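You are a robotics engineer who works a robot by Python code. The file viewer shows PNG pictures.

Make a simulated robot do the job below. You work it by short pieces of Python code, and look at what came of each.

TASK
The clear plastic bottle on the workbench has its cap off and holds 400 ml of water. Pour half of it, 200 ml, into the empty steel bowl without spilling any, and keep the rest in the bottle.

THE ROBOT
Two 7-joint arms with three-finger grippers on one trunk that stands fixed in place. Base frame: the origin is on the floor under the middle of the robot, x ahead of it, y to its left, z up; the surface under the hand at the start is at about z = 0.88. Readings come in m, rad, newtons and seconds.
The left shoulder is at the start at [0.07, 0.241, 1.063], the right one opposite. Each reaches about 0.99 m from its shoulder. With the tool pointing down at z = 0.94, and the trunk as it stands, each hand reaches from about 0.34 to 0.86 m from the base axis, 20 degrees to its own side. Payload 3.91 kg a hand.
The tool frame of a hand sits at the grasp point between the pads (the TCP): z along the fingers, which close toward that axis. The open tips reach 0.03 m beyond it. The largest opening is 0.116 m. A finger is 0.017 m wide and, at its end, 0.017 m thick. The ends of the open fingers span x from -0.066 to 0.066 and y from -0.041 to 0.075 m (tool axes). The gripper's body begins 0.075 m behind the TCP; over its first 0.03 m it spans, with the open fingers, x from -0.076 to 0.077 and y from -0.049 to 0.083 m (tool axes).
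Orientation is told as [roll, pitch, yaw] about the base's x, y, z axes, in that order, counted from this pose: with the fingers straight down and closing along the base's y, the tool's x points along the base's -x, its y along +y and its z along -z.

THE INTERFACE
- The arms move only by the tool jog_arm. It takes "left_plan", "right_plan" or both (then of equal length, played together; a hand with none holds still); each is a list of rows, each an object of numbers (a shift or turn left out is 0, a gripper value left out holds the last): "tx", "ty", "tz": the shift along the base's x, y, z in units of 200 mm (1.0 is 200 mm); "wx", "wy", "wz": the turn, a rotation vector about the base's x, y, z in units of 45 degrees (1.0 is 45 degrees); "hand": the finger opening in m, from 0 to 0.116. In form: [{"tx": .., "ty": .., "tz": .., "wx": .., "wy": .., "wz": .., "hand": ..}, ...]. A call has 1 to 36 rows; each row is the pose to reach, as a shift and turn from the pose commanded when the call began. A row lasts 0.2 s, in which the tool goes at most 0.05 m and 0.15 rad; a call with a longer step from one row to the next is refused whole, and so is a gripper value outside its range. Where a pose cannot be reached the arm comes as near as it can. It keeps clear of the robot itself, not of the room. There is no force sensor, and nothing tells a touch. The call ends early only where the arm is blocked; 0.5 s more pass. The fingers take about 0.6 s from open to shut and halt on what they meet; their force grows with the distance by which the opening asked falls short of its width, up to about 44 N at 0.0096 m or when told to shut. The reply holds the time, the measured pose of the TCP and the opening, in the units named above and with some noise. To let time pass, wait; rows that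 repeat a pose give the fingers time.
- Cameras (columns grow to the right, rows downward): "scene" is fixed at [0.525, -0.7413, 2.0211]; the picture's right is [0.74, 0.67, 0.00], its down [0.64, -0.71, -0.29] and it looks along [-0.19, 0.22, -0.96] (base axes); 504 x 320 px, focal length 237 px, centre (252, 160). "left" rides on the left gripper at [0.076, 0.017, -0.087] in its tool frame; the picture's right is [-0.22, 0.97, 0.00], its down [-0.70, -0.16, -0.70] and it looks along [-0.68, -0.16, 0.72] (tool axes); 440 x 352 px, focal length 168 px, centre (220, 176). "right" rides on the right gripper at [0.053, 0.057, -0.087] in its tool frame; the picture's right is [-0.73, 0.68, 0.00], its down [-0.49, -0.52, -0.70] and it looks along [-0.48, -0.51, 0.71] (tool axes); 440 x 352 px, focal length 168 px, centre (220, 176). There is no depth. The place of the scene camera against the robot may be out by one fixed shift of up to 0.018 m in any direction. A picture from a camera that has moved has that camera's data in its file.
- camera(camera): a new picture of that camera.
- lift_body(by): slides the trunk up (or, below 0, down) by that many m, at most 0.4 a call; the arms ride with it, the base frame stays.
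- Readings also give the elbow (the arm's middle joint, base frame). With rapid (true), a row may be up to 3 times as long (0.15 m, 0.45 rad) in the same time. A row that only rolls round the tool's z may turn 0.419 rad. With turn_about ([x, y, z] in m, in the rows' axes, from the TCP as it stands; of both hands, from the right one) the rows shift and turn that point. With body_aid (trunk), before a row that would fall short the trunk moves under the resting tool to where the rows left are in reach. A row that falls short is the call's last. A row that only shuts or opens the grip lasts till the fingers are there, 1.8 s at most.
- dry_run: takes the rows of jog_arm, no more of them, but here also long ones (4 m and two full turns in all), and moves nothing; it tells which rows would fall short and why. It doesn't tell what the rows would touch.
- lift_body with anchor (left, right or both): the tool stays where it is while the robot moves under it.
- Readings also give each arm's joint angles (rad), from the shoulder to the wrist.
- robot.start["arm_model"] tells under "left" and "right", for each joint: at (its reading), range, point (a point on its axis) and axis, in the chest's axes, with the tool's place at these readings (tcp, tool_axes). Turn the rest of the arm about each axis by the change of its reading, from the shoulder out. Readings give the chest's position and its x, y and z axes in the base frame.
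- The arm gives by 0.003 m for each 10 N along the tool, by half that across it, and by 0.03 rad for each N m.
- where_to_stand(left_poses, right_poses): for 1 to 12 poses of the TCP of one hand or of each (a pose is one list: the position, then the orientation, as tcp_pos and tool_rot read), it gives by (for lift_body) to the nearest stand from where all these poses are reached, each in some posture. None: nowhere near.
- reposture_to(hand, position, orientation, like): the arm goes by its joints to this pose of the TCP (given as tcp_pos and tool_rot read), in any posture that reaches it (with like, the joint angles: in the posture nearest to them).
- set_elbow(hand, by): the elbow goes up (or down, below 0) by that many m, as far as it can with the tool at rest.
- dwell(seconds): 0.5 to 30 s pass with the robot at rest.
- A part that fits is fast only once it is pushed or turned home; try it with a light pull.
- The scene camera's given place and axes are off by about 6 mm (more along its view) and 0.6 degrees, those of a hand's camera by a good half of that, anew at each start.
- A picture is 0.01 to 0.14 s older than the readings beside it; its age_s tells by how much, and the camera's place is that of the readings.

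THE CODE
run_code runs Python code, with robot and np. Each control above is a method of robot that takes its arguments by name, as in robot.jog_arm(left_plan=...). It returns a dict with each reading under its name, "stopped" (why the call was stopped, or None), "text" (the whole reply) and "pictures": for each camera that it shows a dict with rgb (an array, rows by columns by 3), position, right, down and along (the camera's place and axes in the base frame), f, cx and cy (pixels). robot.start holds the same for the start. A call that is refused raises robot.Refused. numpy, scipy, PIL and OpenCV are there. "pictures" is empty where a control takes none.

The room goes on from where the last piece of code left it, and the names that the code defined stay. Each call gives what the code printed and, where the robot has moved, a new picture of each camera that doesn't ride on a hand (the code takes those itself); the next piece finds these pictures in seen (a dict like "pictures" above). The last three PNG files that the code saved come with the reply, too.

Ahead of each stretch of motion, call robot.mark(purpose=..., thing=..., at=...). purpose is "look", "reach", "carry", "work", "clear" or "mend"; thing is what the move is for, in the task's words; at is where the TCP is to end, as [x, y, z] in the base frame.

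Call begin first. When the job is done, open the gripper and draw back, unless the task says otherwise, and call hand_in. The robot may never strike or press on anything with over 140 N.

Request:
begin()

```text
The code runs in /workdir/runs/start0.
clock: 0.0
left_tcp_pos: [0.5914, -0.0297, 1.2481]
left_tool_rot: [-0.001, -0.001, 0.002]
left_opening: 0.1162
left_joint angles: [2.651, -0.152, 0.583, 0.888, 0.621, -2.19, 1.326]
left_elbow: [0.263, 0.1632, 1.3731]
right_tcp_pos: [0.4841, -0.5224, 1.2553]
right_tool_rot: [0.001, 0.001, 0.0]
right_opening: 0.1162
right_joint angles: [2.965, 0.922, 0.586, 1.276, 0.939, 2.763, 2.035]
right_elbow: [0.1401, -0.5247, 1.2934]
trunk travel left (down, up): [-0.6, 0.24]
chest position: [0.0045, -0.0027, 1.0631]
chest axes: [[1.0, 0.0, -0.0034], [0.0, 1.0, 0.0022], [0.0034, -0.0022, 1.0]]
at 0 s; pictures: scene
```

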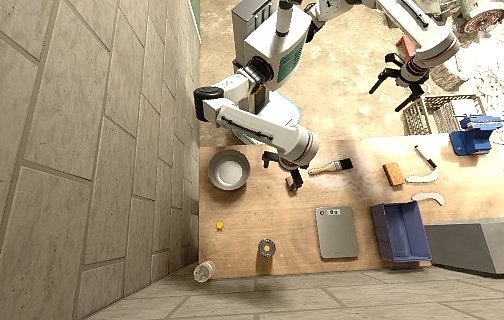

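```python
from PIL import Image
import json
print({k:(v if k not in('pictures','text') else '...') for k,v in robot.start.items()})
def save(p,name,scale=3,box=None):
    im=Image.fromarray(p['rgb'])
    if box: im=im.crop(box)
    im=im.resize((im.width*scale,im.height*scale),Image.LANCZOS)
    im.save(name)
P={}
for c in ['scene','left','right']:
    r=robot.camera(camera=c)
    P[c]=r['pictures'][c]
    print(c,{k:v for k,v in P[c].items() if k!='rgb'})
save(P['scene'],'scene.png',5,(180,110,504,320))
save(P['left'],'left.png',3)
save(P['right'],'right.png',3)
```

```text
{'stopped': None, 'text': '...', 'clock': 0.0, 'left_tcp_pos': [0.5914, -0.0297, 1.2481], 'left_tool_rot': [-0.001, -0.001, 0.002], 'left_opening': 0.1162, 'left_joint angles': [2.651, -0.152, 0.583, 0.888, 0.621, -2.19, 1.326], 'left_elbow': [0.263, 0.1632, 1.3731], 'right_tcp_pos': [0.4841, -0.5224, 1.2553], 'right_tool_rot': [0.001, 0.001, 0.0], 'right_opening': 0.1162, 'right_joint angles': [2.965, 0.922, 0.586, 1.276, 0.939, 2.763, 2.035], 'right_elbow': [0.1401, -0.5247, 1.2934], 'trunk travel left (down, up)': [-0.6, 0.24], 'chest position': [0.0045, -0.0027, 1.0631], 'chest axes': [[1.0, 0.0, -0.0034], [0.0, 1.0, 0.0022], [0.0034, -0.0022, 1.0]], 'pictures': '...', 'arm_model': {'left': {'at': [2.65185, -0.15167, 0.58242, 0.8882, 0.62046, -2.19109, 1.32593], 'range': [[-1.15192, 2.96706], [-0.40143, 2.56563], [-2.56563, 2.56563], [0.03491, 2.51327], [-2.86234, 2.86234], [-2.86234, 2.86234], [-3.00197, 3.00197]], 'point': [[0.0664, 0.1674, 0.0002], [0.0664, 0.2433, 0.0001], [0.1177, 0.2268, 0.0971], [0.2602, 0.1704, 0.3086], [0.3616, 0.1133, 0.3642], [0.5827, -0.0237, 0.4152], [0.583, -0.0239, 0.3602]], 'axis': [[0.0, -1.0, 0.0022], [-0.8841, 0.001, 0.4674], [-0.462, 0.1492, -0.8742], [0.5453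, 0.8252, -0.1473], [-0.8342, 0.5169, -0.1924], [-0.843, -0.2081, 0.496], [-0.0059, 0.0035, 1.0]], 'slides': [False, False, False, False, False, False, False], 'tcp': [0.584, -0.0245, 0.1902], 'tool_axes': [[-1.0, 0.0, -0.0058], [0.0, 1.0, -0.0035], [0.0059, -0.0035, -1.0]]}, 'right': {'at': [2.96619, 0.92171, 0.58573, 1.27618, 0.93899, 2.76286, 2.03523], 'range': [[-1.15192, 2.96706], [-0.40143, 2.56563], [-2.56563, 2.56563], [0.03491, 2.51327], [-2.86234, 2.86234], [-2.86234, 2.86234], [-3.00197, 3.00197]], 'point': [[0.0664, -0.1627, 0.001], [0.0664, -0.2387, 0.0011], [0.0779, -0.327, 0.0674], [0.1339, -0.5221, 0.2316], [0.2394, -0.5389, 0.3038], [0.4748, -0.5151, 0.4235], [0.4751, -0.5153, 0.3685]], 'axis': [[0.0, -1.0, 0.0022], [0.9852, -0.0004, -0.1712], [0.1035, -0.7953, 0.5973], [-0.431, 0.5054, 0.7476], [0.8878, 0.0895, 0.4514], [0.7771, 0.3861, -0.497], [0.0058, -0.0035, -1.0]], 'slides': [False, False, False, False, False, False, False], 'tcp': [0.4761, -0.5159, 0.1985], 'tool_axes': [[-1.0, 0.0, -0.0058], [0.0001, 1.0, -0.0035], [0.0058, -0.0035, -1.0]]}}}
scene {'position': array([ 0.525 , -0.7413,  2.0211]), 'right': array([0.7447, 0.6674, 0.    ]), 'down': array([ 0.6389, -0.7129, -0.2889]), 'along': array([-0.1928,  0.2152, -0.9573]), 'f': 237.4, 'cx': 252.0, 'cy': 160.0, 'age_s': 0.092}
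left {'position': array([ 0.5181, -0.0137,  1.3349]), 'right': array([0.2227, 0.9749, 0.0013]), 'down': array([ 0.6969, -0.1602,  0.6991]), 'along': array([ 0.6817, -0.1547, -0.7151]), 'f': 168.4, 'cx': 220.0, 'cy': 176.0, 'age_s': 0.04}
right {'position': array([ 0.4303, -0.4648,  1.3421]), 'right': array([0.7322, 0.6811, 0.0015]), 'down': array([ 0.4858, -0.5238,  0.6997]), 'along': array([ 0.4774, -0.5115, -0.7144]), 'f': 168.4, 'cx': 220.0, 'cy': 176.0, 'age_s': 0.039}
at 0 s; pictures: scene.png, left.png, right.png
```

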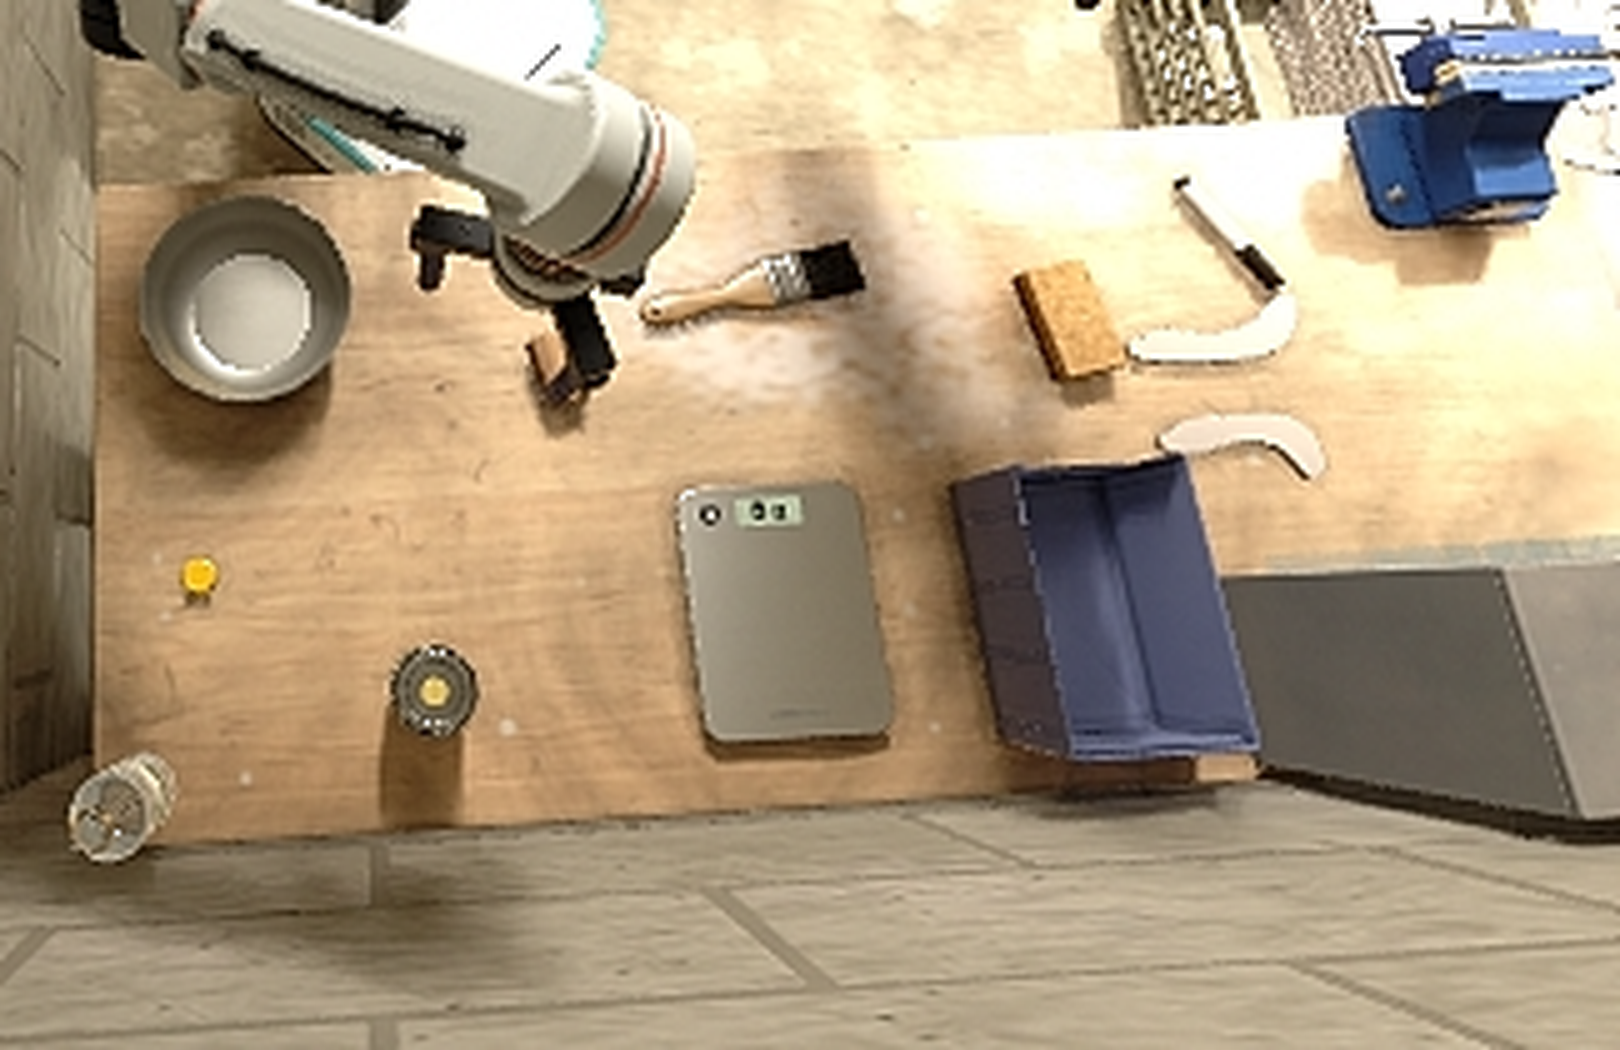

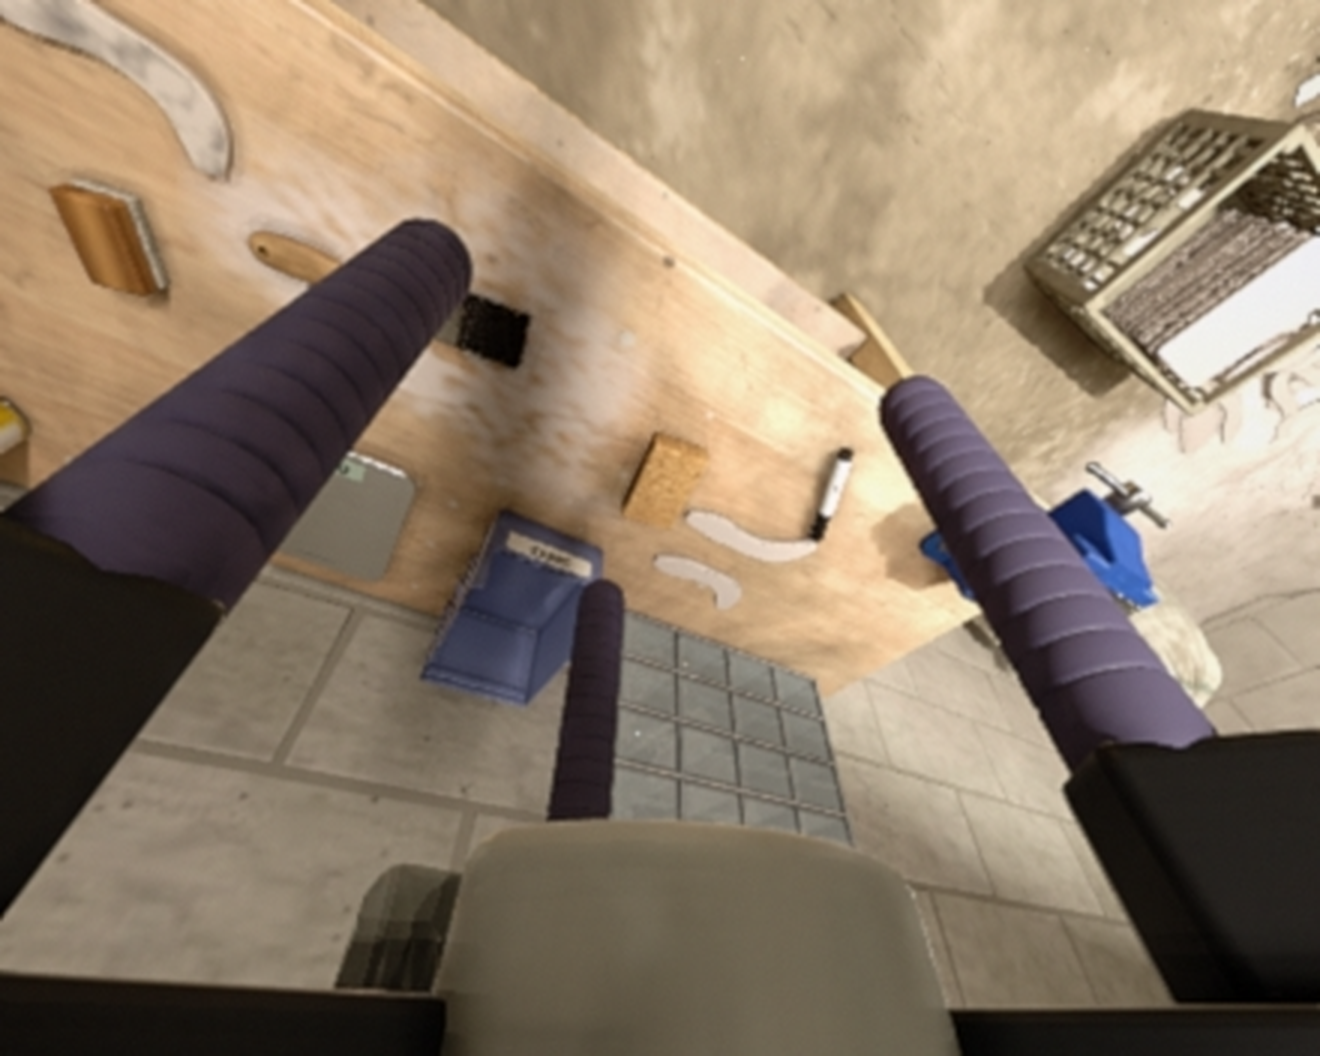

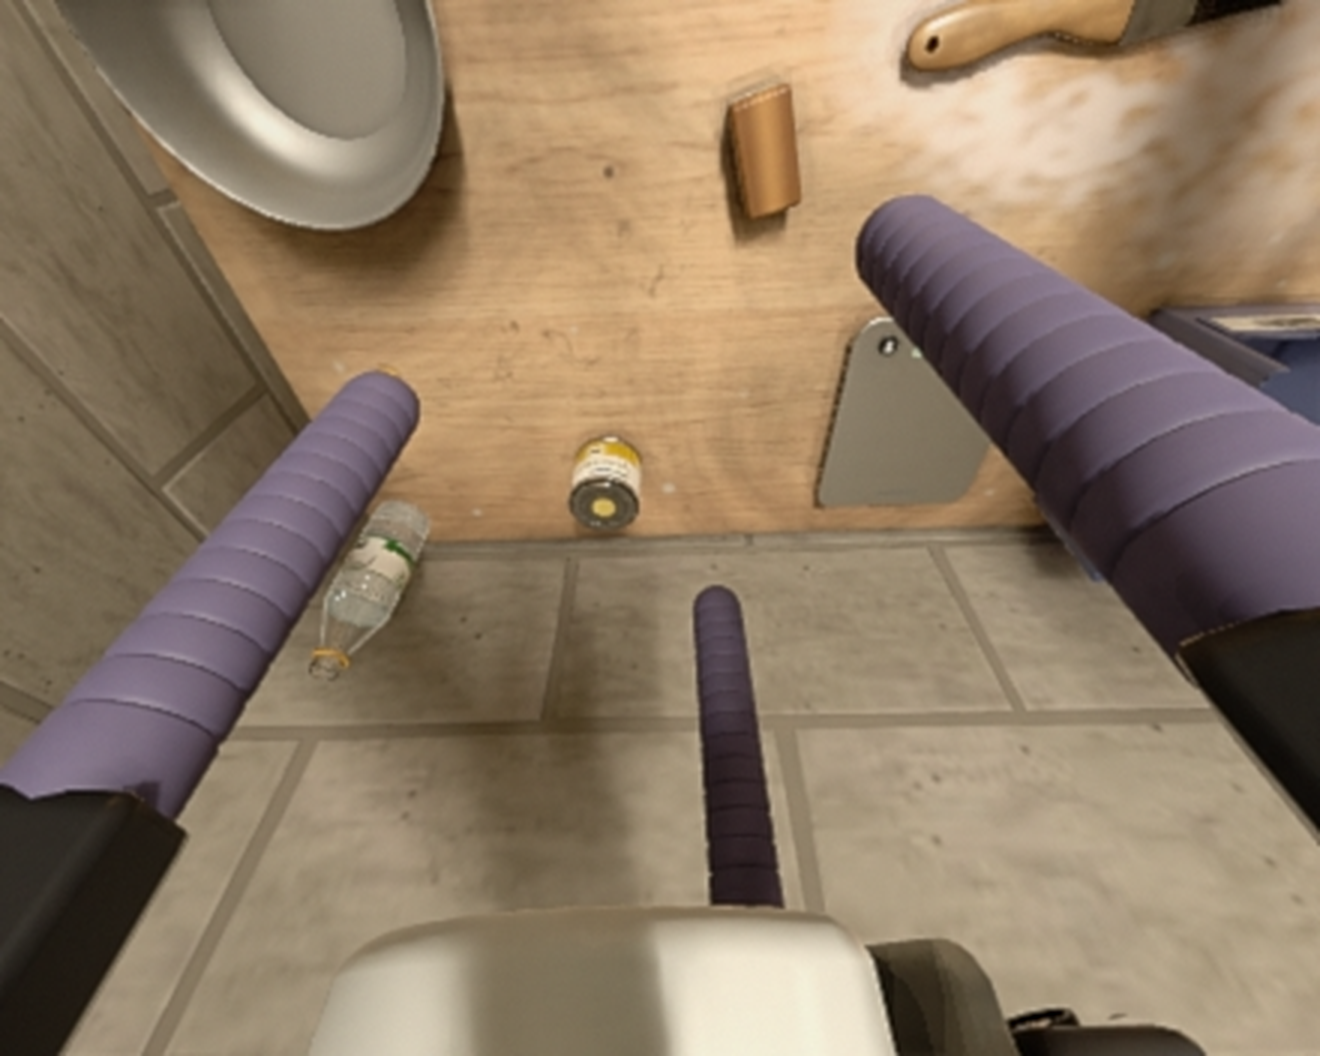

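```python
def ray(p,u,v):
    d=p['along']+p['right']*(u-p['cx'])/p['f']+p['down']*(v-p['cy'])/p['f']
    return np.array(p['position']),d/np.linalg.norm(d)
def onz(p,u,v,z):
    o,d=ray(p,u,v); return o+d*(z-o[2])/d[2]
def proj(p,X):
    q=np.asarray(X)-p['position']
    return np.stack([p['cx']+p['f']*(q@p['right'])/(q@p['along']),p['cy']+p['f']*(q@p['down'])/(q@p['along'])],-1)
def tri(*obs):
    A=np.zeros((3,3));b=np.zeros(3);R=[]
    for p,u,v in obs:
        o,d=ray(p,u,v);M=np.eye(3)-np.outer(d,d);A+=M;b+=M@o;R.append((o,M))
    X=np.linalg.solve(A,b)
    return X,[np.linalg.norm(M@(X-o)) for o,M in R]
np.set_printoptions(precision=4,suppress=True)
def avg(c,n=6):
    ps=[robot.camera(camera=c)['pictures'][c] for i in range(n)]
    p=dict(ps[0]);p['rgb']=np.mean([q['rgb'].astype(float) for q in ps],0).round().astype(np.uint8)
    for k in ['position','right','down','along']: p[k]=np.mean([q[k] for q in ps],0)
    return p
S0=avg('scene');R0=avg('right');L0=avg('left')
save(S0,'a.png',12,(185,230,295,295))
save(R0,'b.png',10,(85,130,235,240))
save(S0,'c.png',10,(195,135,345,225))
```

```text
at 0 s; pictures: a.png, b.png, c.png
```

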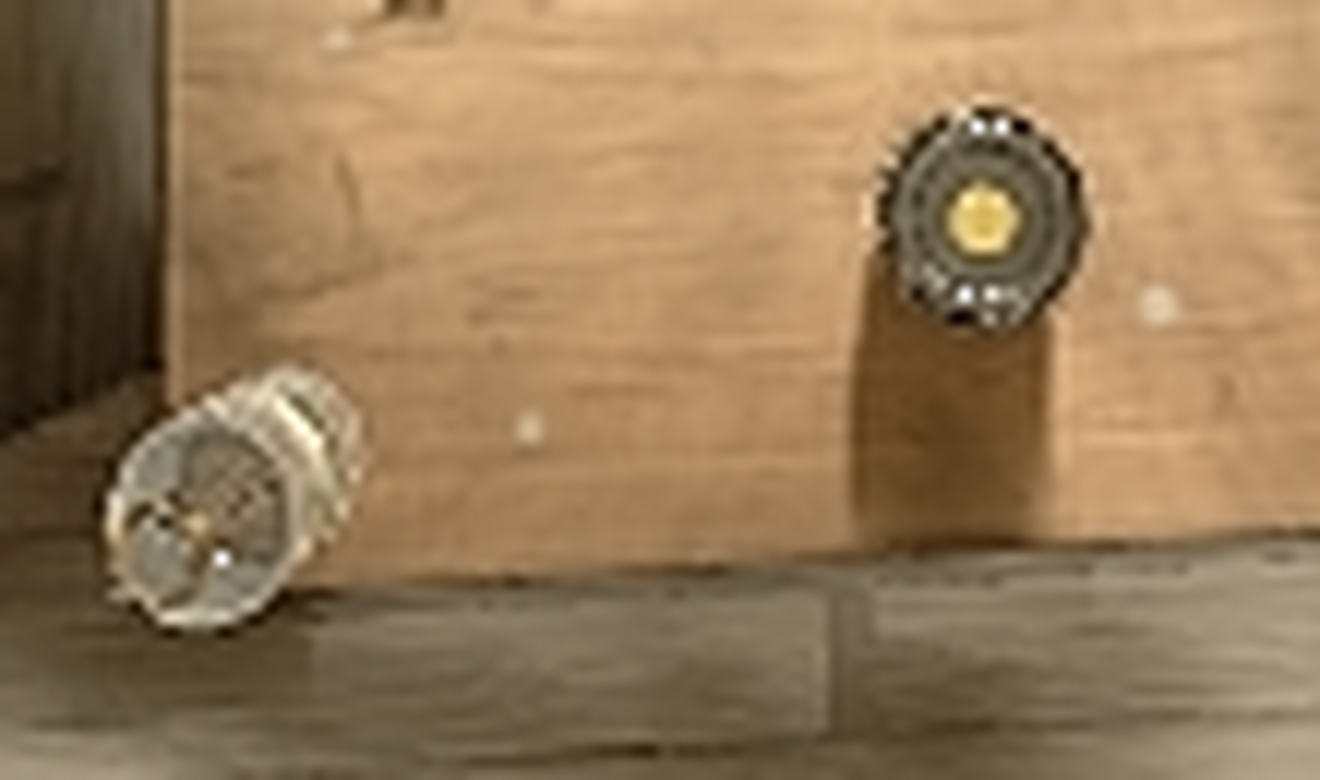

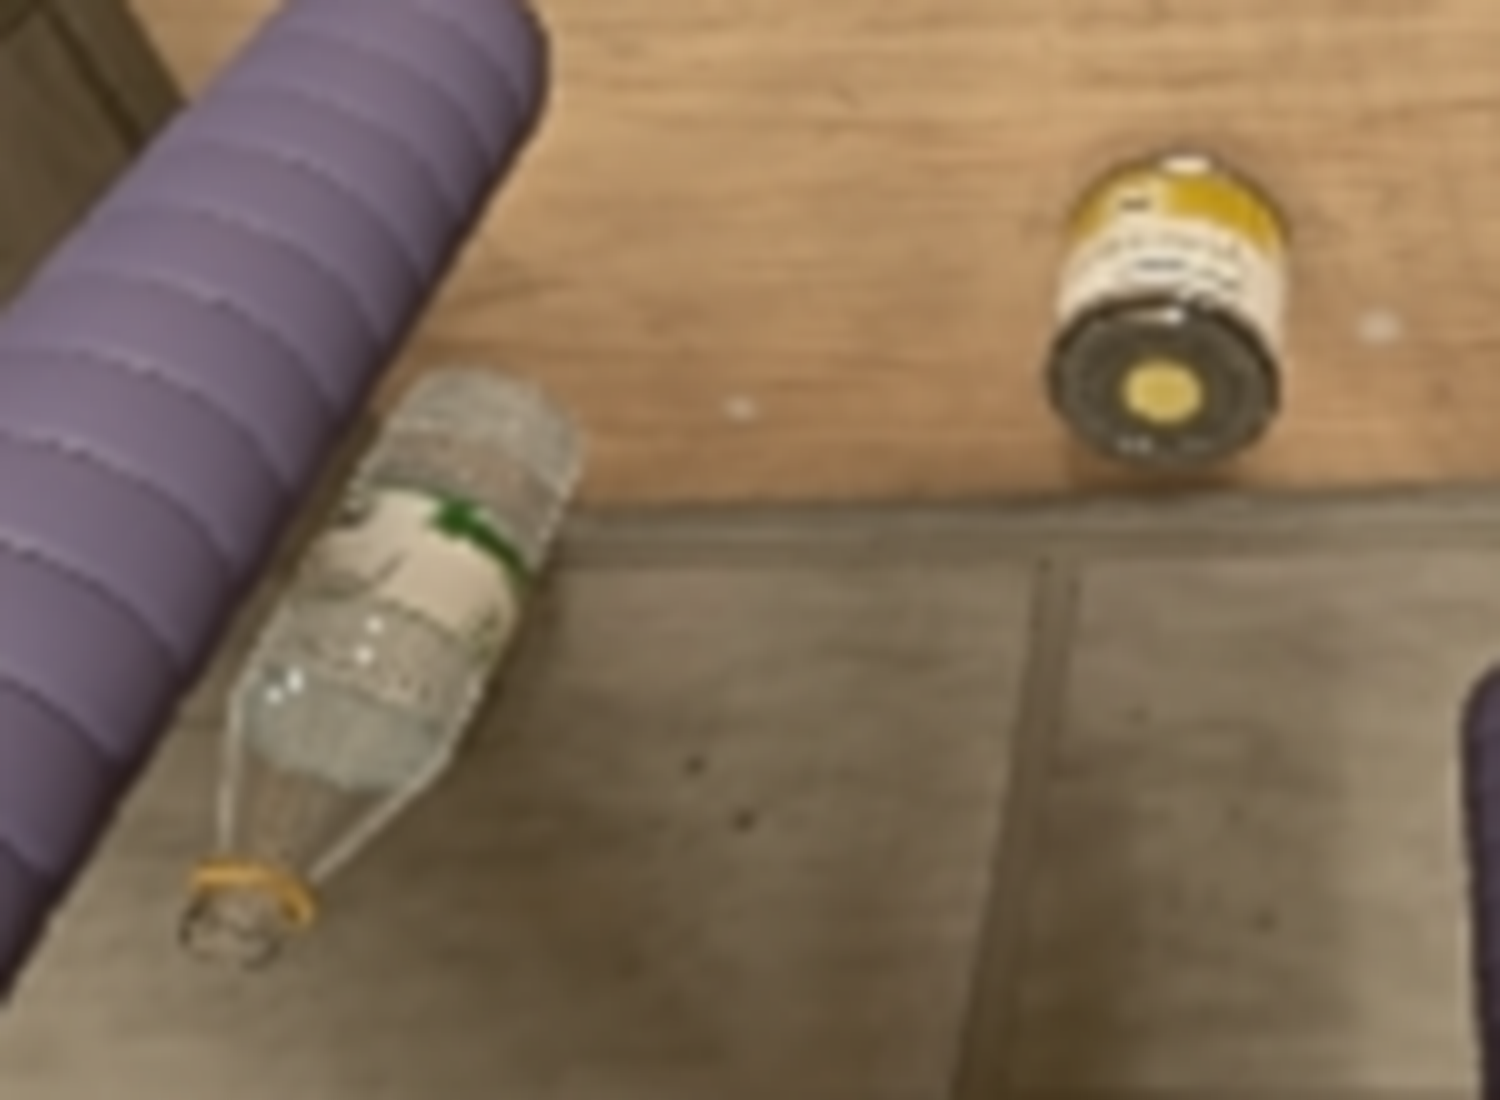

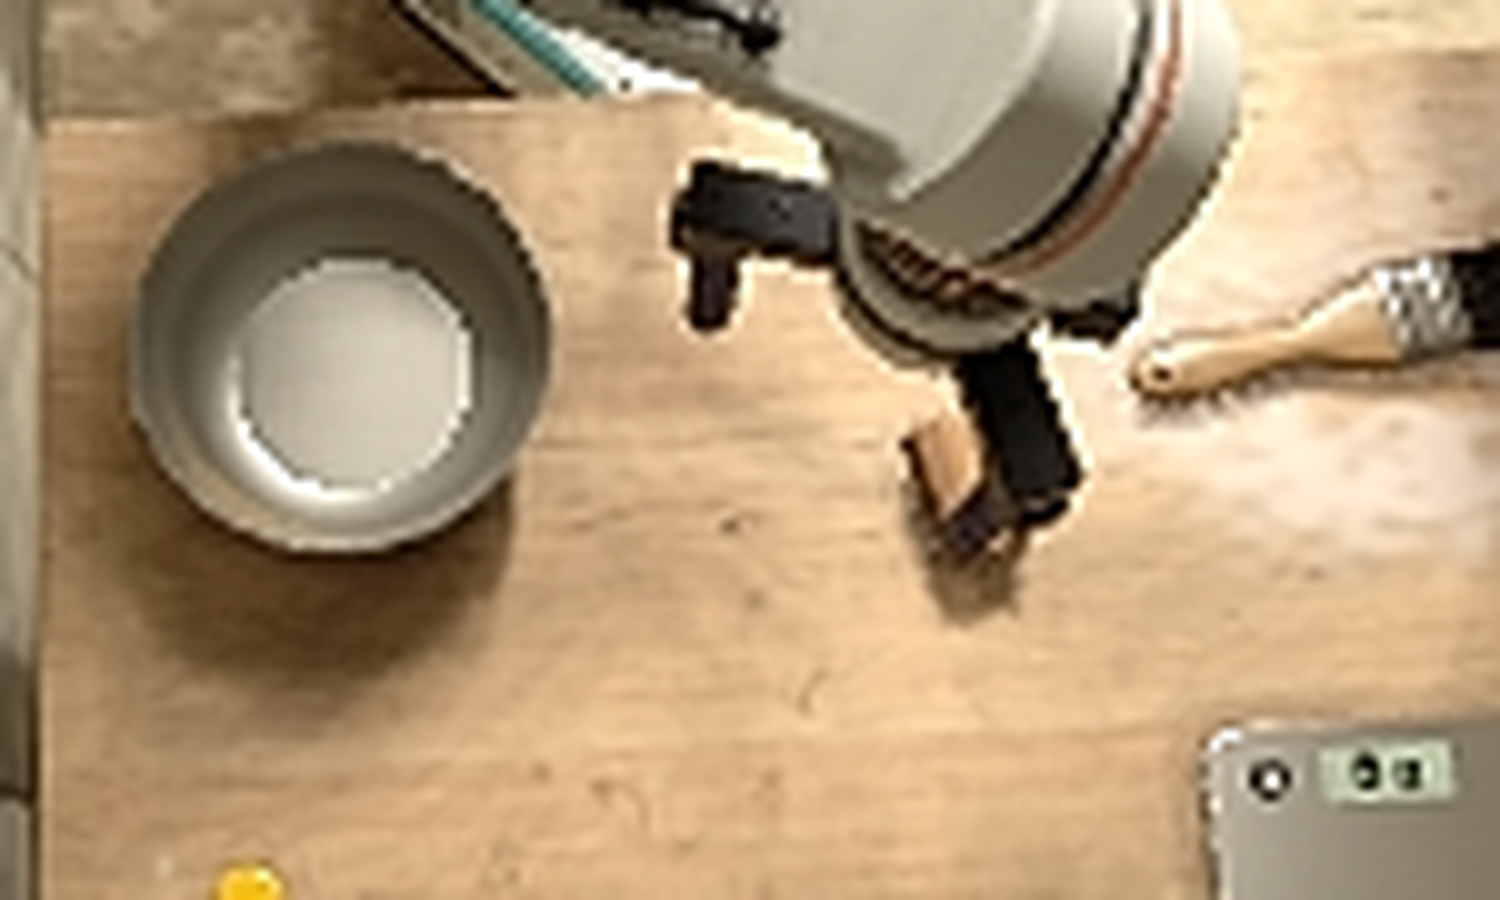

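```python
a=lambda x,y:(S0,185+x/12,230+y/12)
b=lambda x,y:(R0,85+x/10,130+y/10)
c=lambda x,y:(S0,195+x/10,135+y/10)
r3=lambda x,y:(R0,x/3,y/3)
l3=lambda x,y:(L0,x/3,y/3)
s5=lambda x,y:(S0,180+x/5,110+y/5)
print('spot1',tri(a(528,428),b(740,408)))
print('spot2',tri(a(1158,304),b(1378,327)))
print('can top',tri(a(984,218),b(1163,391)))
print('knot',tri(c(733,523),r3(608,172)))
print('brush hole',tri(c(1160,374),r3(932,43)),tri(l3(262,250),r3(932,43)))
print('button',tri(c(1270,778),r3(887,345)))
print('mouth',tri(a(150,555),b(232,932)))
print('ring',tri(a(155,548),b(250,898)))
print('scale corner',tri(s5(712,738),r3(822,500)))
for n,o in dict(spot1=b(740,408),spot2=b(1378,327),knot=r3(608,172)).items(): print(n,onz(*o,0.88))
for n,o in dict(spot1=a(528,428),spot2=a(1158,304),knot=c(733,523)).items(): print(n,onz(*o,0.88))
print('bench corners')
for q in [(97,185),(97,750),(150,848),(700,820),(1250,780),(1340,118)]: print(q,onz(*s5(*q),0.88))
print('bowl rim')
for z in [0.94,0.96,0.98]:
  print(z,[onz(*c(*q),z) for q in [(130,350),(550,345),(345,140),(340,552)]])
  print(z,[onz(*r3(*q),z) for q in [(443,80),(330,230),(150,140),(60,20)]])
print('bowl bottom',[onz(*c(*q),0.883) for q in [(237,375),(470,375),(355,258),(355,492)]])
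print('cap',onz(*s5(198,577),0.895))
print('scale',[onz(*s5(*q),0.90) for q in [(675,488),(855,480),(895,735),(705,742)]])
```

```text
spot1 (array([ 0.5472, -0.9132,  0.8977]), [np.float64(0.002184499447187814), np.float64(0.0021844994471878695)])
spot2 (array([ 0.6888, -0.7285,  0.9002]), [np.float64(0.0006571824864140834), np.float64(0.0006571824864141257)])
can top (array([ 0.6167, -0.7478,  0.9711]), [np.float64(0.0015676192003279289), np.float64(0.0015676192003283296)])
knot (array([ 0.4501, -0.5407,  0.9136]), [np.float64(0.0014422867119395747), np.float64(0.001442286711939635)])
brush hole (array([ 0.5534, -0.355 ,  0.9237]), [np.float64(0.001709199634276416), np.float64(0.0017091996342764105)]) (array([ 0.5648, -0.3487,  0.8918]), [np.float64(0.00273086237326191), np.float64(0.0027308623732622537)])
button (array([ 0.7059, -0.4701,  0.9211]), [np.float64(0.0018533953737007861), np.float64(0.0018533953737007345)])
mouth (array([ 0.4859, -0.981 ,  1.1013]), [np.float64(0.003599019486588188), np.float64(0.0035990194865881168)])
ring (array([ 0.4856, -0.9814,  1.0906]), [np.float64(0.004014552362659187), np.float64(0.004014552362659225)])
scale corner (array([ 0.8257, -0.6171,  0.9078]), [np.float64(3.5662268804521006e-05), np.float64(3.566226880461369e-05)])
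spot1 [ 0.554  -0.9303  0.88  ]
spot2 [ 0.7012 -0.7403  0.88  ]
knot [ 0.4531 -0.5461  0.88  ]
spot1 [ 0.5454 -0.9166  0.88  ]
spot2 [ 0.6912 -0.7287  0.88  ]
knot [ 0.4464 -0.535   0.88  ]
bench corners
(97, 185) [ 0.0489 -0.6124  0.88  ]
(97, 750) [ 0.4312 -0.9877  0.88  ]
(150, 848) [ 0.5222 -1.0124  0.88  ]
(700, 820) [ 0.8658 -0.6746  0.88  ]
(1250, 780) [ 1.2087 -0.324   0.88  ]
(1340, 118) [0.9579 0.3015 0.88  ]
bowl rim
0.94 [array([ 0.1861, -0.6727,  0.94  ]), array([ 0.3314, -0.5393,  0.94  ]), array([ 0.1894, -0.5294,  0.94  ]), array([ 0.3252, -0.6762,  0.94  ])]
0.94 [array([ 0.3496, -0.567 ,  0.94  ]), array([ 0.3278, -0.6956,  0.94  ]), array([ 0.2266, -0.7204,  0.94  ]), array([ 0.1809, -0.6896,  0.94  ])]
0.96 [array([ 0.1924, -0.674 ,  0.96  ]), array([ 0.335, -0.543,  0.96 ]), array([ 0.1956, -0.5334,  0.96  ]), array([ 0.3289, -0.6774,  0.96  ])]
0.96 [array([ 0.3537, -0.562 ,  0.96  ]), array([ 0.3329, -0.6841,  0.96  ]), array([ 0.2367, -0.7077,  0.96  ]), array([ 0.1933, -0.6784,  0.96  ])]
0.98 [array([ 0.1986, -0.6753,  0.98  ]), array([ 0.3386, -0.5468,  0.98  ]), array([ 0.2019, -0.5373,  0.98  ]), array([ 0.3326, -0.6786,  0.98  ])]
0.98 [array([ 0.3577, -0.5569,  0.98  ]), array([ 0.338 , -0.6726,  0.98  ]), array([ 0.2469, -0.695 ,  0.98  ]), array([ 0.2057, -0.6672,  0.98  ])]
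bowl bottom [array([ 0.2165, -0.6429,  0.883 ]), array([ 0.302 , -0.5663,  0.883 ]), array([ 0.2185, -0.5604,  0.883 ]), array([ 0.3   , -0.6466,  0.883 ])]
cap [ 0.3964 -0.8198  0.895 ]
scale [array([ 0.6718, -0.4659,  0.9   ]), array([ 0.7923, -0.3481,  0.9   ]), array([ 0.9461, -0.507 ,  0.9   ]), array([ 0.8253, -0.623 ,  0.9   ])]
at 0 s; pictures: none, as the robot has not moved
```

```python
import cv2
from PIL import ImageDraw
th=np.radians(45)
E1=np.array([np.cos(th),np.sin(th),0]);E2=np.array([np.sin(th),-np.cos(th),0])
def rect(p,z,u0=-0.5,u1=0.7,w0=0.4,w1=1.15,res=0.001):
    U,W=np.meshgrid(np.arange(u0,u1,res)+res/2,np.arange(w0,w1,res)+res/2)
    X=U[...,None]*E1+W[...,None]*E2+np.array([0,0,z])
    uv=proj(p,X)-0.5
    bad=((X-p['position'])@p['along'])<0.01
    uv[bad]=-100
    return cv2.remap(p['rgb'],uv[...,0].astype(np.float32),uv[...,1].astype(np.float32),cv2.INTER_CUBIC)
for n,p in [('a',S0),('b',R0),('c',L0)]:
    Image.fromarray(rect(p,0.88,res=0.0008)).save(n+'.png')
```

```text
at 0 s; pictures: a.png, b.png, c.png
```

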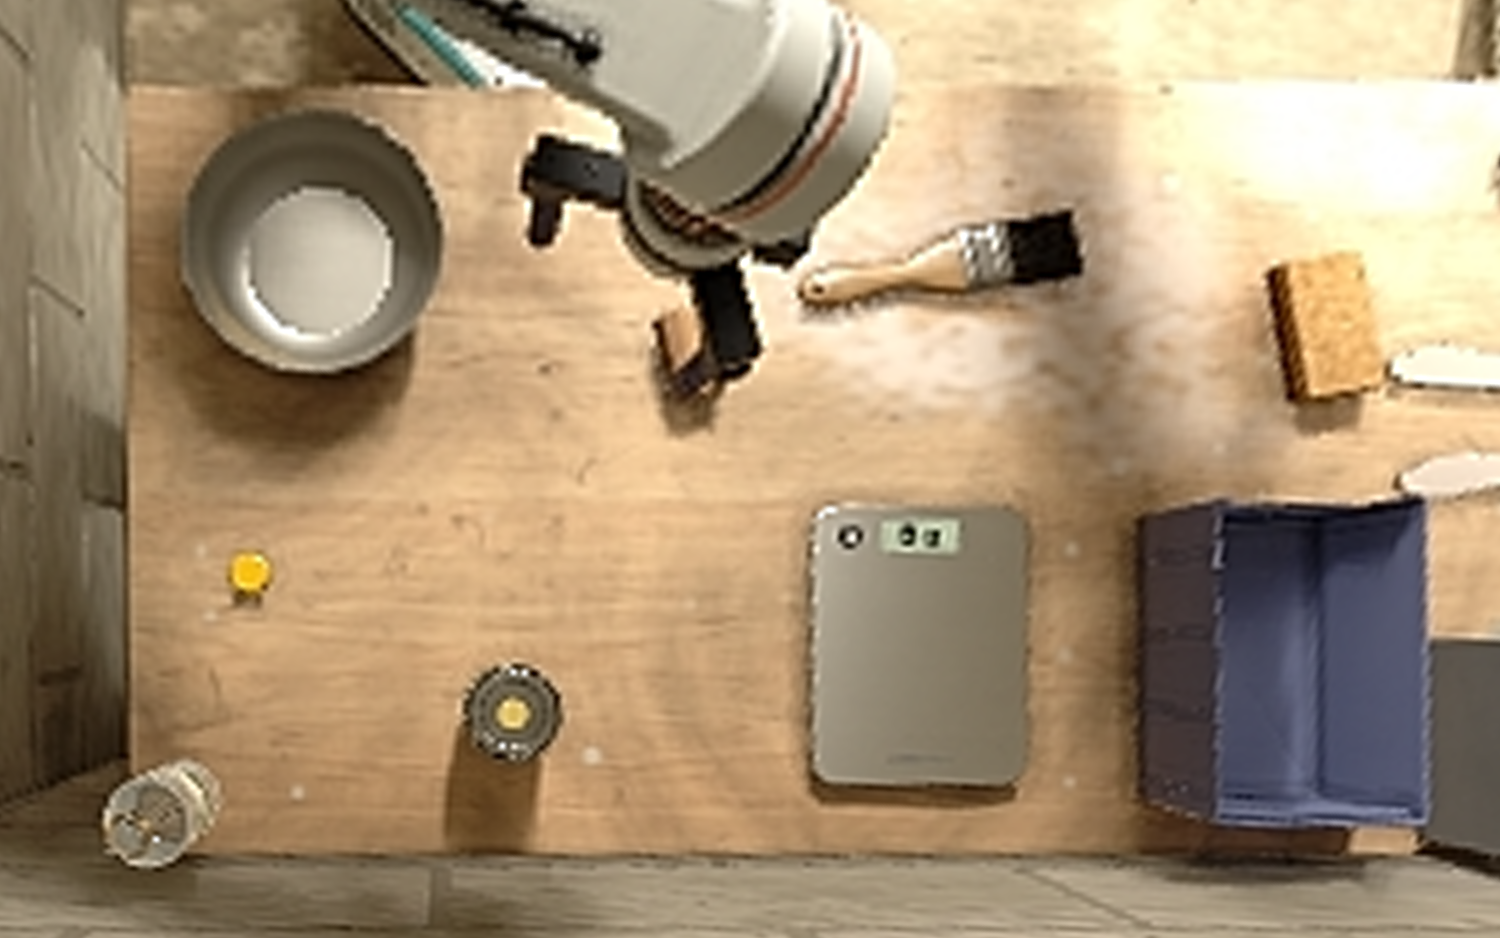

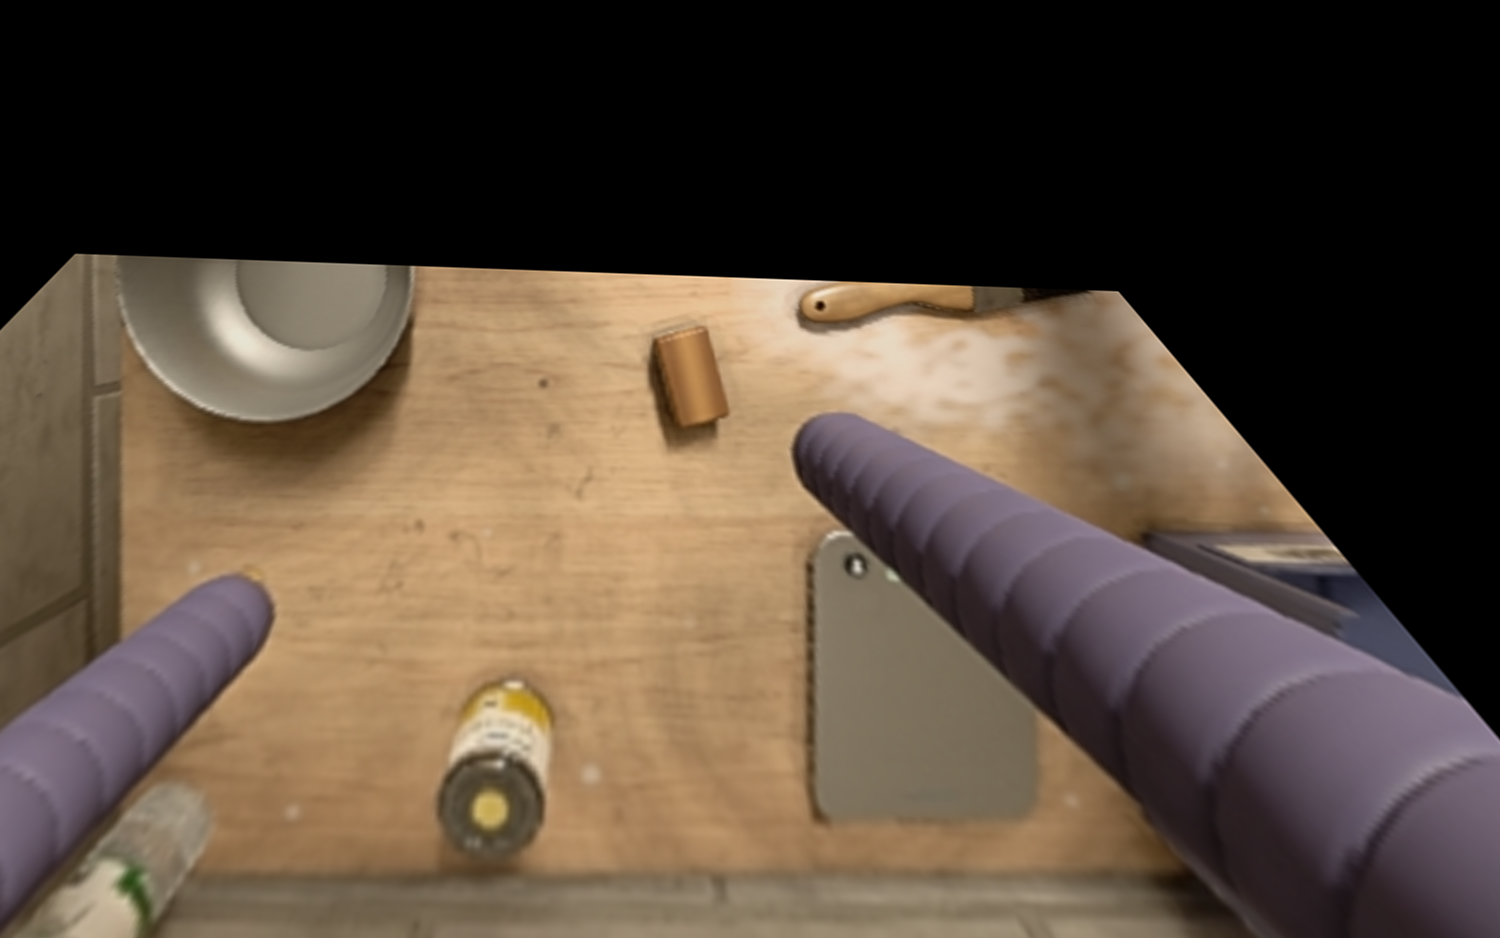

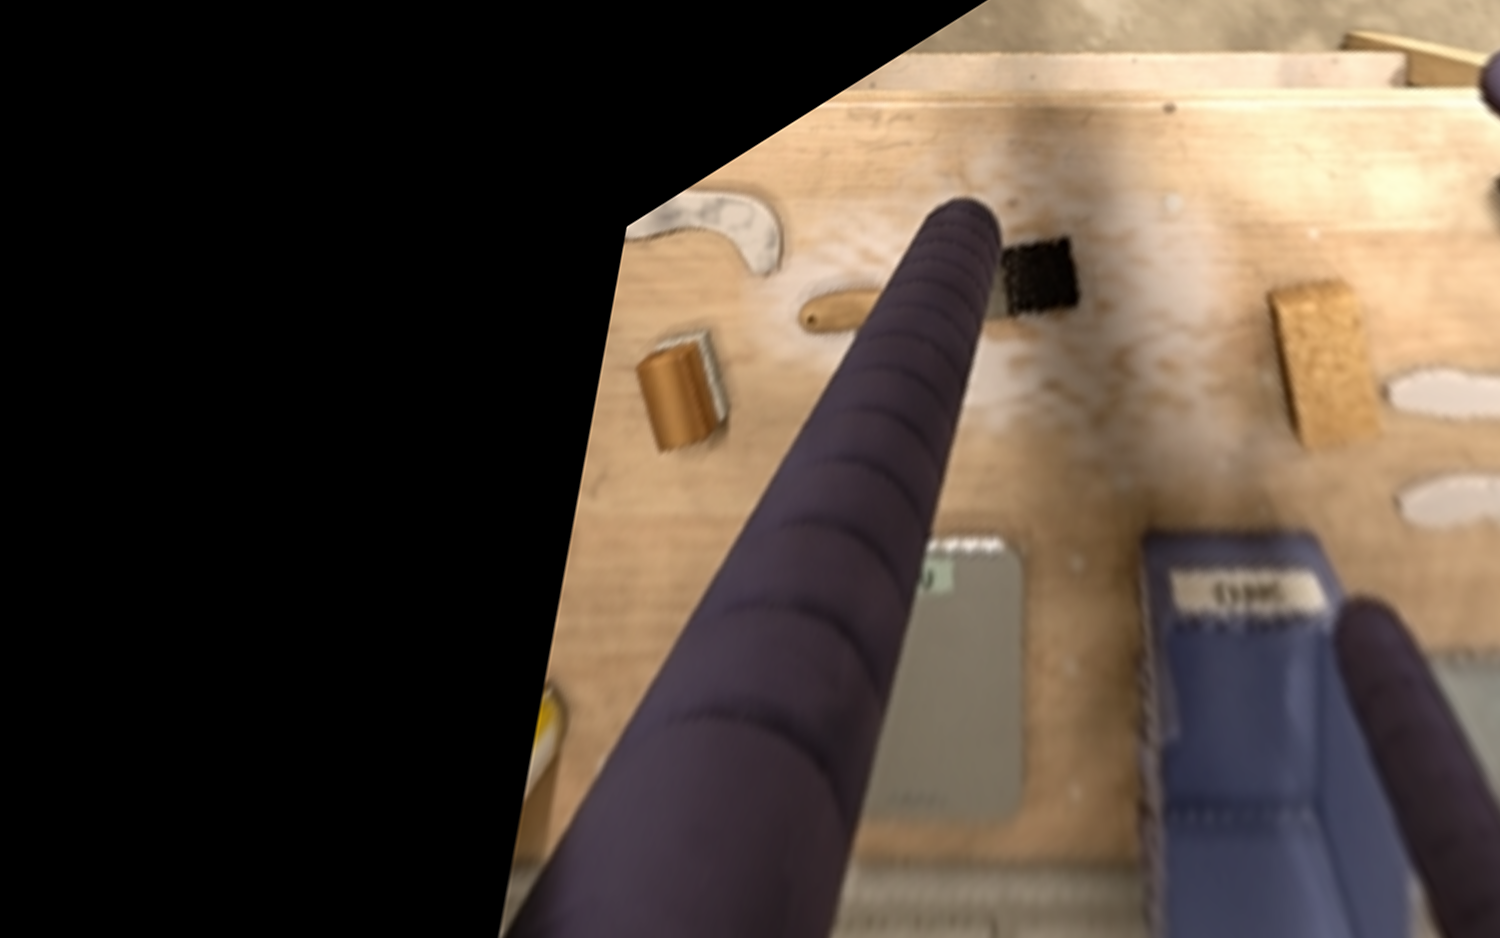

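```python
from scipy.optimize import least_squares
from scipy.spatial.transform import Rotation as Rot
def B(u,w,z): return u*E1+w*E2+np.array([0,0,z])
def toB(X): X=np.asarray(X); return np.stack([X@E1,X@E2,X[...,2]],-1)
def rp(x,y): return B(-0.5+x*0.0008,0.4+y*0.0008,0.88)
pairs=[((297,793),(293,812)),((592,756),(591,773)),((547,368),(544,383)),((201,551),(194,566)),((1069,782),(1071,800)),((1121,467),(1122,481)),((1220,447),(1221,463)),((418,513),(419,525)),
       ((1171,185),(1174,204)),((1166,89),(1169,107)),((1071,549),(1076,563))]
def adj(p,x):
    q=dict(p);Rm=Rot.from_rotvec(x[3:6]).as_matrix()
    q['position']=p['position']+x[:3]
    for k in ['right','down','along']: q[k]=Rm@p[k]
    return q
def res(x):
    q=adj(S0,x)
    r=[(proj(q,rp(*h))-proj(S0,rp(*s)))/0.4 for s,h in pairs]
    return np.concatenate(r+[x[:3]/0.012,x[3:]/0.008])
f=least_squares(res,np.zeros(6));xs=f.x;print(xs,res(xs)[:-6].round(1))
S=adj(S0,xs)
a=lambda x,y:(S,185+x/12,230+y/12)
c=lambda x,y:(S,195+x/10,135+y/10)
s5=lambda x,y:(S,180+x/5,110+y/5)
for n,o in [('can top',(a(984,218),b(1163,391))),('button',(c(1270,778),r3(887,345))),('mouth',(a(150,555),b(232,932))),('hole',(c(1160,374),r3(932,43)))]:
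    X,e=tri(*o);print(n,X,toB(X),e)
# bowl rim
rimS=[proj(S0,rp(*q)) for q in [(182,243),(442,240),(315,110),(313,373),(220,150),(405,148),(405,335),(220,337)]]
rimR=[proj(R0,rp(*q)) for q in [(118,275),(128,330),(165,385),(215,413),(270,422),(330,408),(385,365),(410,315),(413,272)]]
def rr(x):
    return [np.linalg.norm(onz(p,*q,x[2])[:2]-x[:2])-x[3] for p,Q in [(S,rimS),(R0,rimR)] for q in Q]
f=least_squares(rr,[0.27,-0.61,0.95,0.095]);print('rim',f.x,toB(f.x[:3]),np.array(rr(f.x))*1000)
bowl=f.x.copy()
for p,p0,Q in [(S,S0,[(247,262),(392,258),(320,187),(320,335)]),(R0,R0,[(236,270),(386,275),(310,350),(258,328),(365,328)])]:
    f=least_squares(lambda x:[np.linalg.norm(onz(p,*proj(p0,rp(*q)),0.882)[:2]-x[:2])-x[2] for q in Q],[0.27,-0.61,0.06]);print('bottom',f.x)
for z in [0.895,0.90,0.905]:
    print(z,[toB(onz(S,*proj(S0,rp(*q)),z)) for q in [(812,640),(1030,640),(920,505),(920,786),(882,520),(960,553)]])
    print(z,[toB(onz(R0,*proj(R0,rp(*q)),z)) for q in [(815,700),(1037,770),(840,535),(930,818)]])
save(R0,'a.png',8,(0,0,170,100))
save(S0,'b.png',20,(203,143,256,196))
```

```text
[ 0.0063 -0.001   0.0099 -0.0079 -0.0012 -0.0021] [-0.   0.9  0.  -0.1 -0.9  0.4 -1.2  0.3 -0.1 -0.1 -0.6 -0.9 -0.6 -0.2
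  1.2 -1.3  0.7  1.3  0.6  1.   1.  -1.2]
can top [ 0.6252 -0.7583  0.9566] [-0.0941  0.9783  0.9566] [np.float64(0.0002641300134258184), np.float64(0.00026413001342601324)]
button [ 0.7199 -0.4716  0.8983] [0.1756 0.8425 0.8983] [np.float64(0.0005197666750384369), np.float64(0.000519766675038253)]
mouth [ 0.4897 -0.9945  1.0946] [-0.357   1.0496  1.0946] [np.float64(0.0013545511879913545), np.float64(0.0013545511879914538)]
hole [ 0.5638 -0.3471  0.8855] [0.1532 0.6441 0.8855] [np.float64(0.0003335752951656719), np.float64(0.00033357529516569914)]
rim [ 0.2669 -0.6137  0.9538  0.0991] [-0.2453  0.6227  0.9538] [-0.6529 -1.2652  0.2696 -0.3575 -0.7902  0.3038 -0.0627  0.8508  0.3827
  0.5175  0.8116 -0.7908 -0.8541 -0.3976  0.8978  1.2911 -0.1538]
bottom [ 0.2641 -0.612   0.0589]
bottom [ 0.2616 -0.6153  0.0599]
0.895 [array([0.1463, 0.925 , 0.895 ]), array([0.3194, 0.9253, 0.895 ]), array([0.2321, 0.8178, 0.895 ]), array([0.2321, 1.0413, 0.895 ]), array([0.2019, 0.8297, 0.895 ]), array([0.2638, 0.856 , 0.895 ])]
0.895 [array([0.1463, 0.9494, 0.895 ]), array([0.3182, 1.0036, 0.895 ]), array([0.1657, 0.8217, 0.895 ]), array([0.2354, 1.0407, 0.895 ])]
0.9 [array([0.145 , 0.9249, 0.9   ]), array([0.3174, 0.9252, 0.9   ]), array([0.2304, 0.8182, 0.9   ]), array([0.2304, 1.0407, 0.9   ]), array([0.2004, 0.83  , 0.9   ]), array([0.262 , 0.8562, 0.9   ])]
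0.9 [array([0.1444, 0.9458, 0.9   ]), array([0.3143, 0.9994, 0.9   ]), array([0.1636, 0.8196, 0.9   ]), array([0.2325, 1.0361, 0.9   ])]
0.905 [array([0.1437, 0.9247, 0.905 ]), array([0.3153, 0.9251, 0.905 ]), array([0.2287, 0.8186, 0.905 ]), array([0.2288, 1.0401, 0.905 ]), array([0.1989, 0.8303, 0.905 ]), array([0.2602, 0.8564, 0.905 ])]
0.905 [array([0.1425, 0.9423, 0.905 ]), array([0.3105, 0.9953, 0.905 ]), array([0.1614, 0.8174, 0.905 ]), array([0.2295, 1.0316, 0.905 ])]
at 0 s; pictures: a.png, b.png
```

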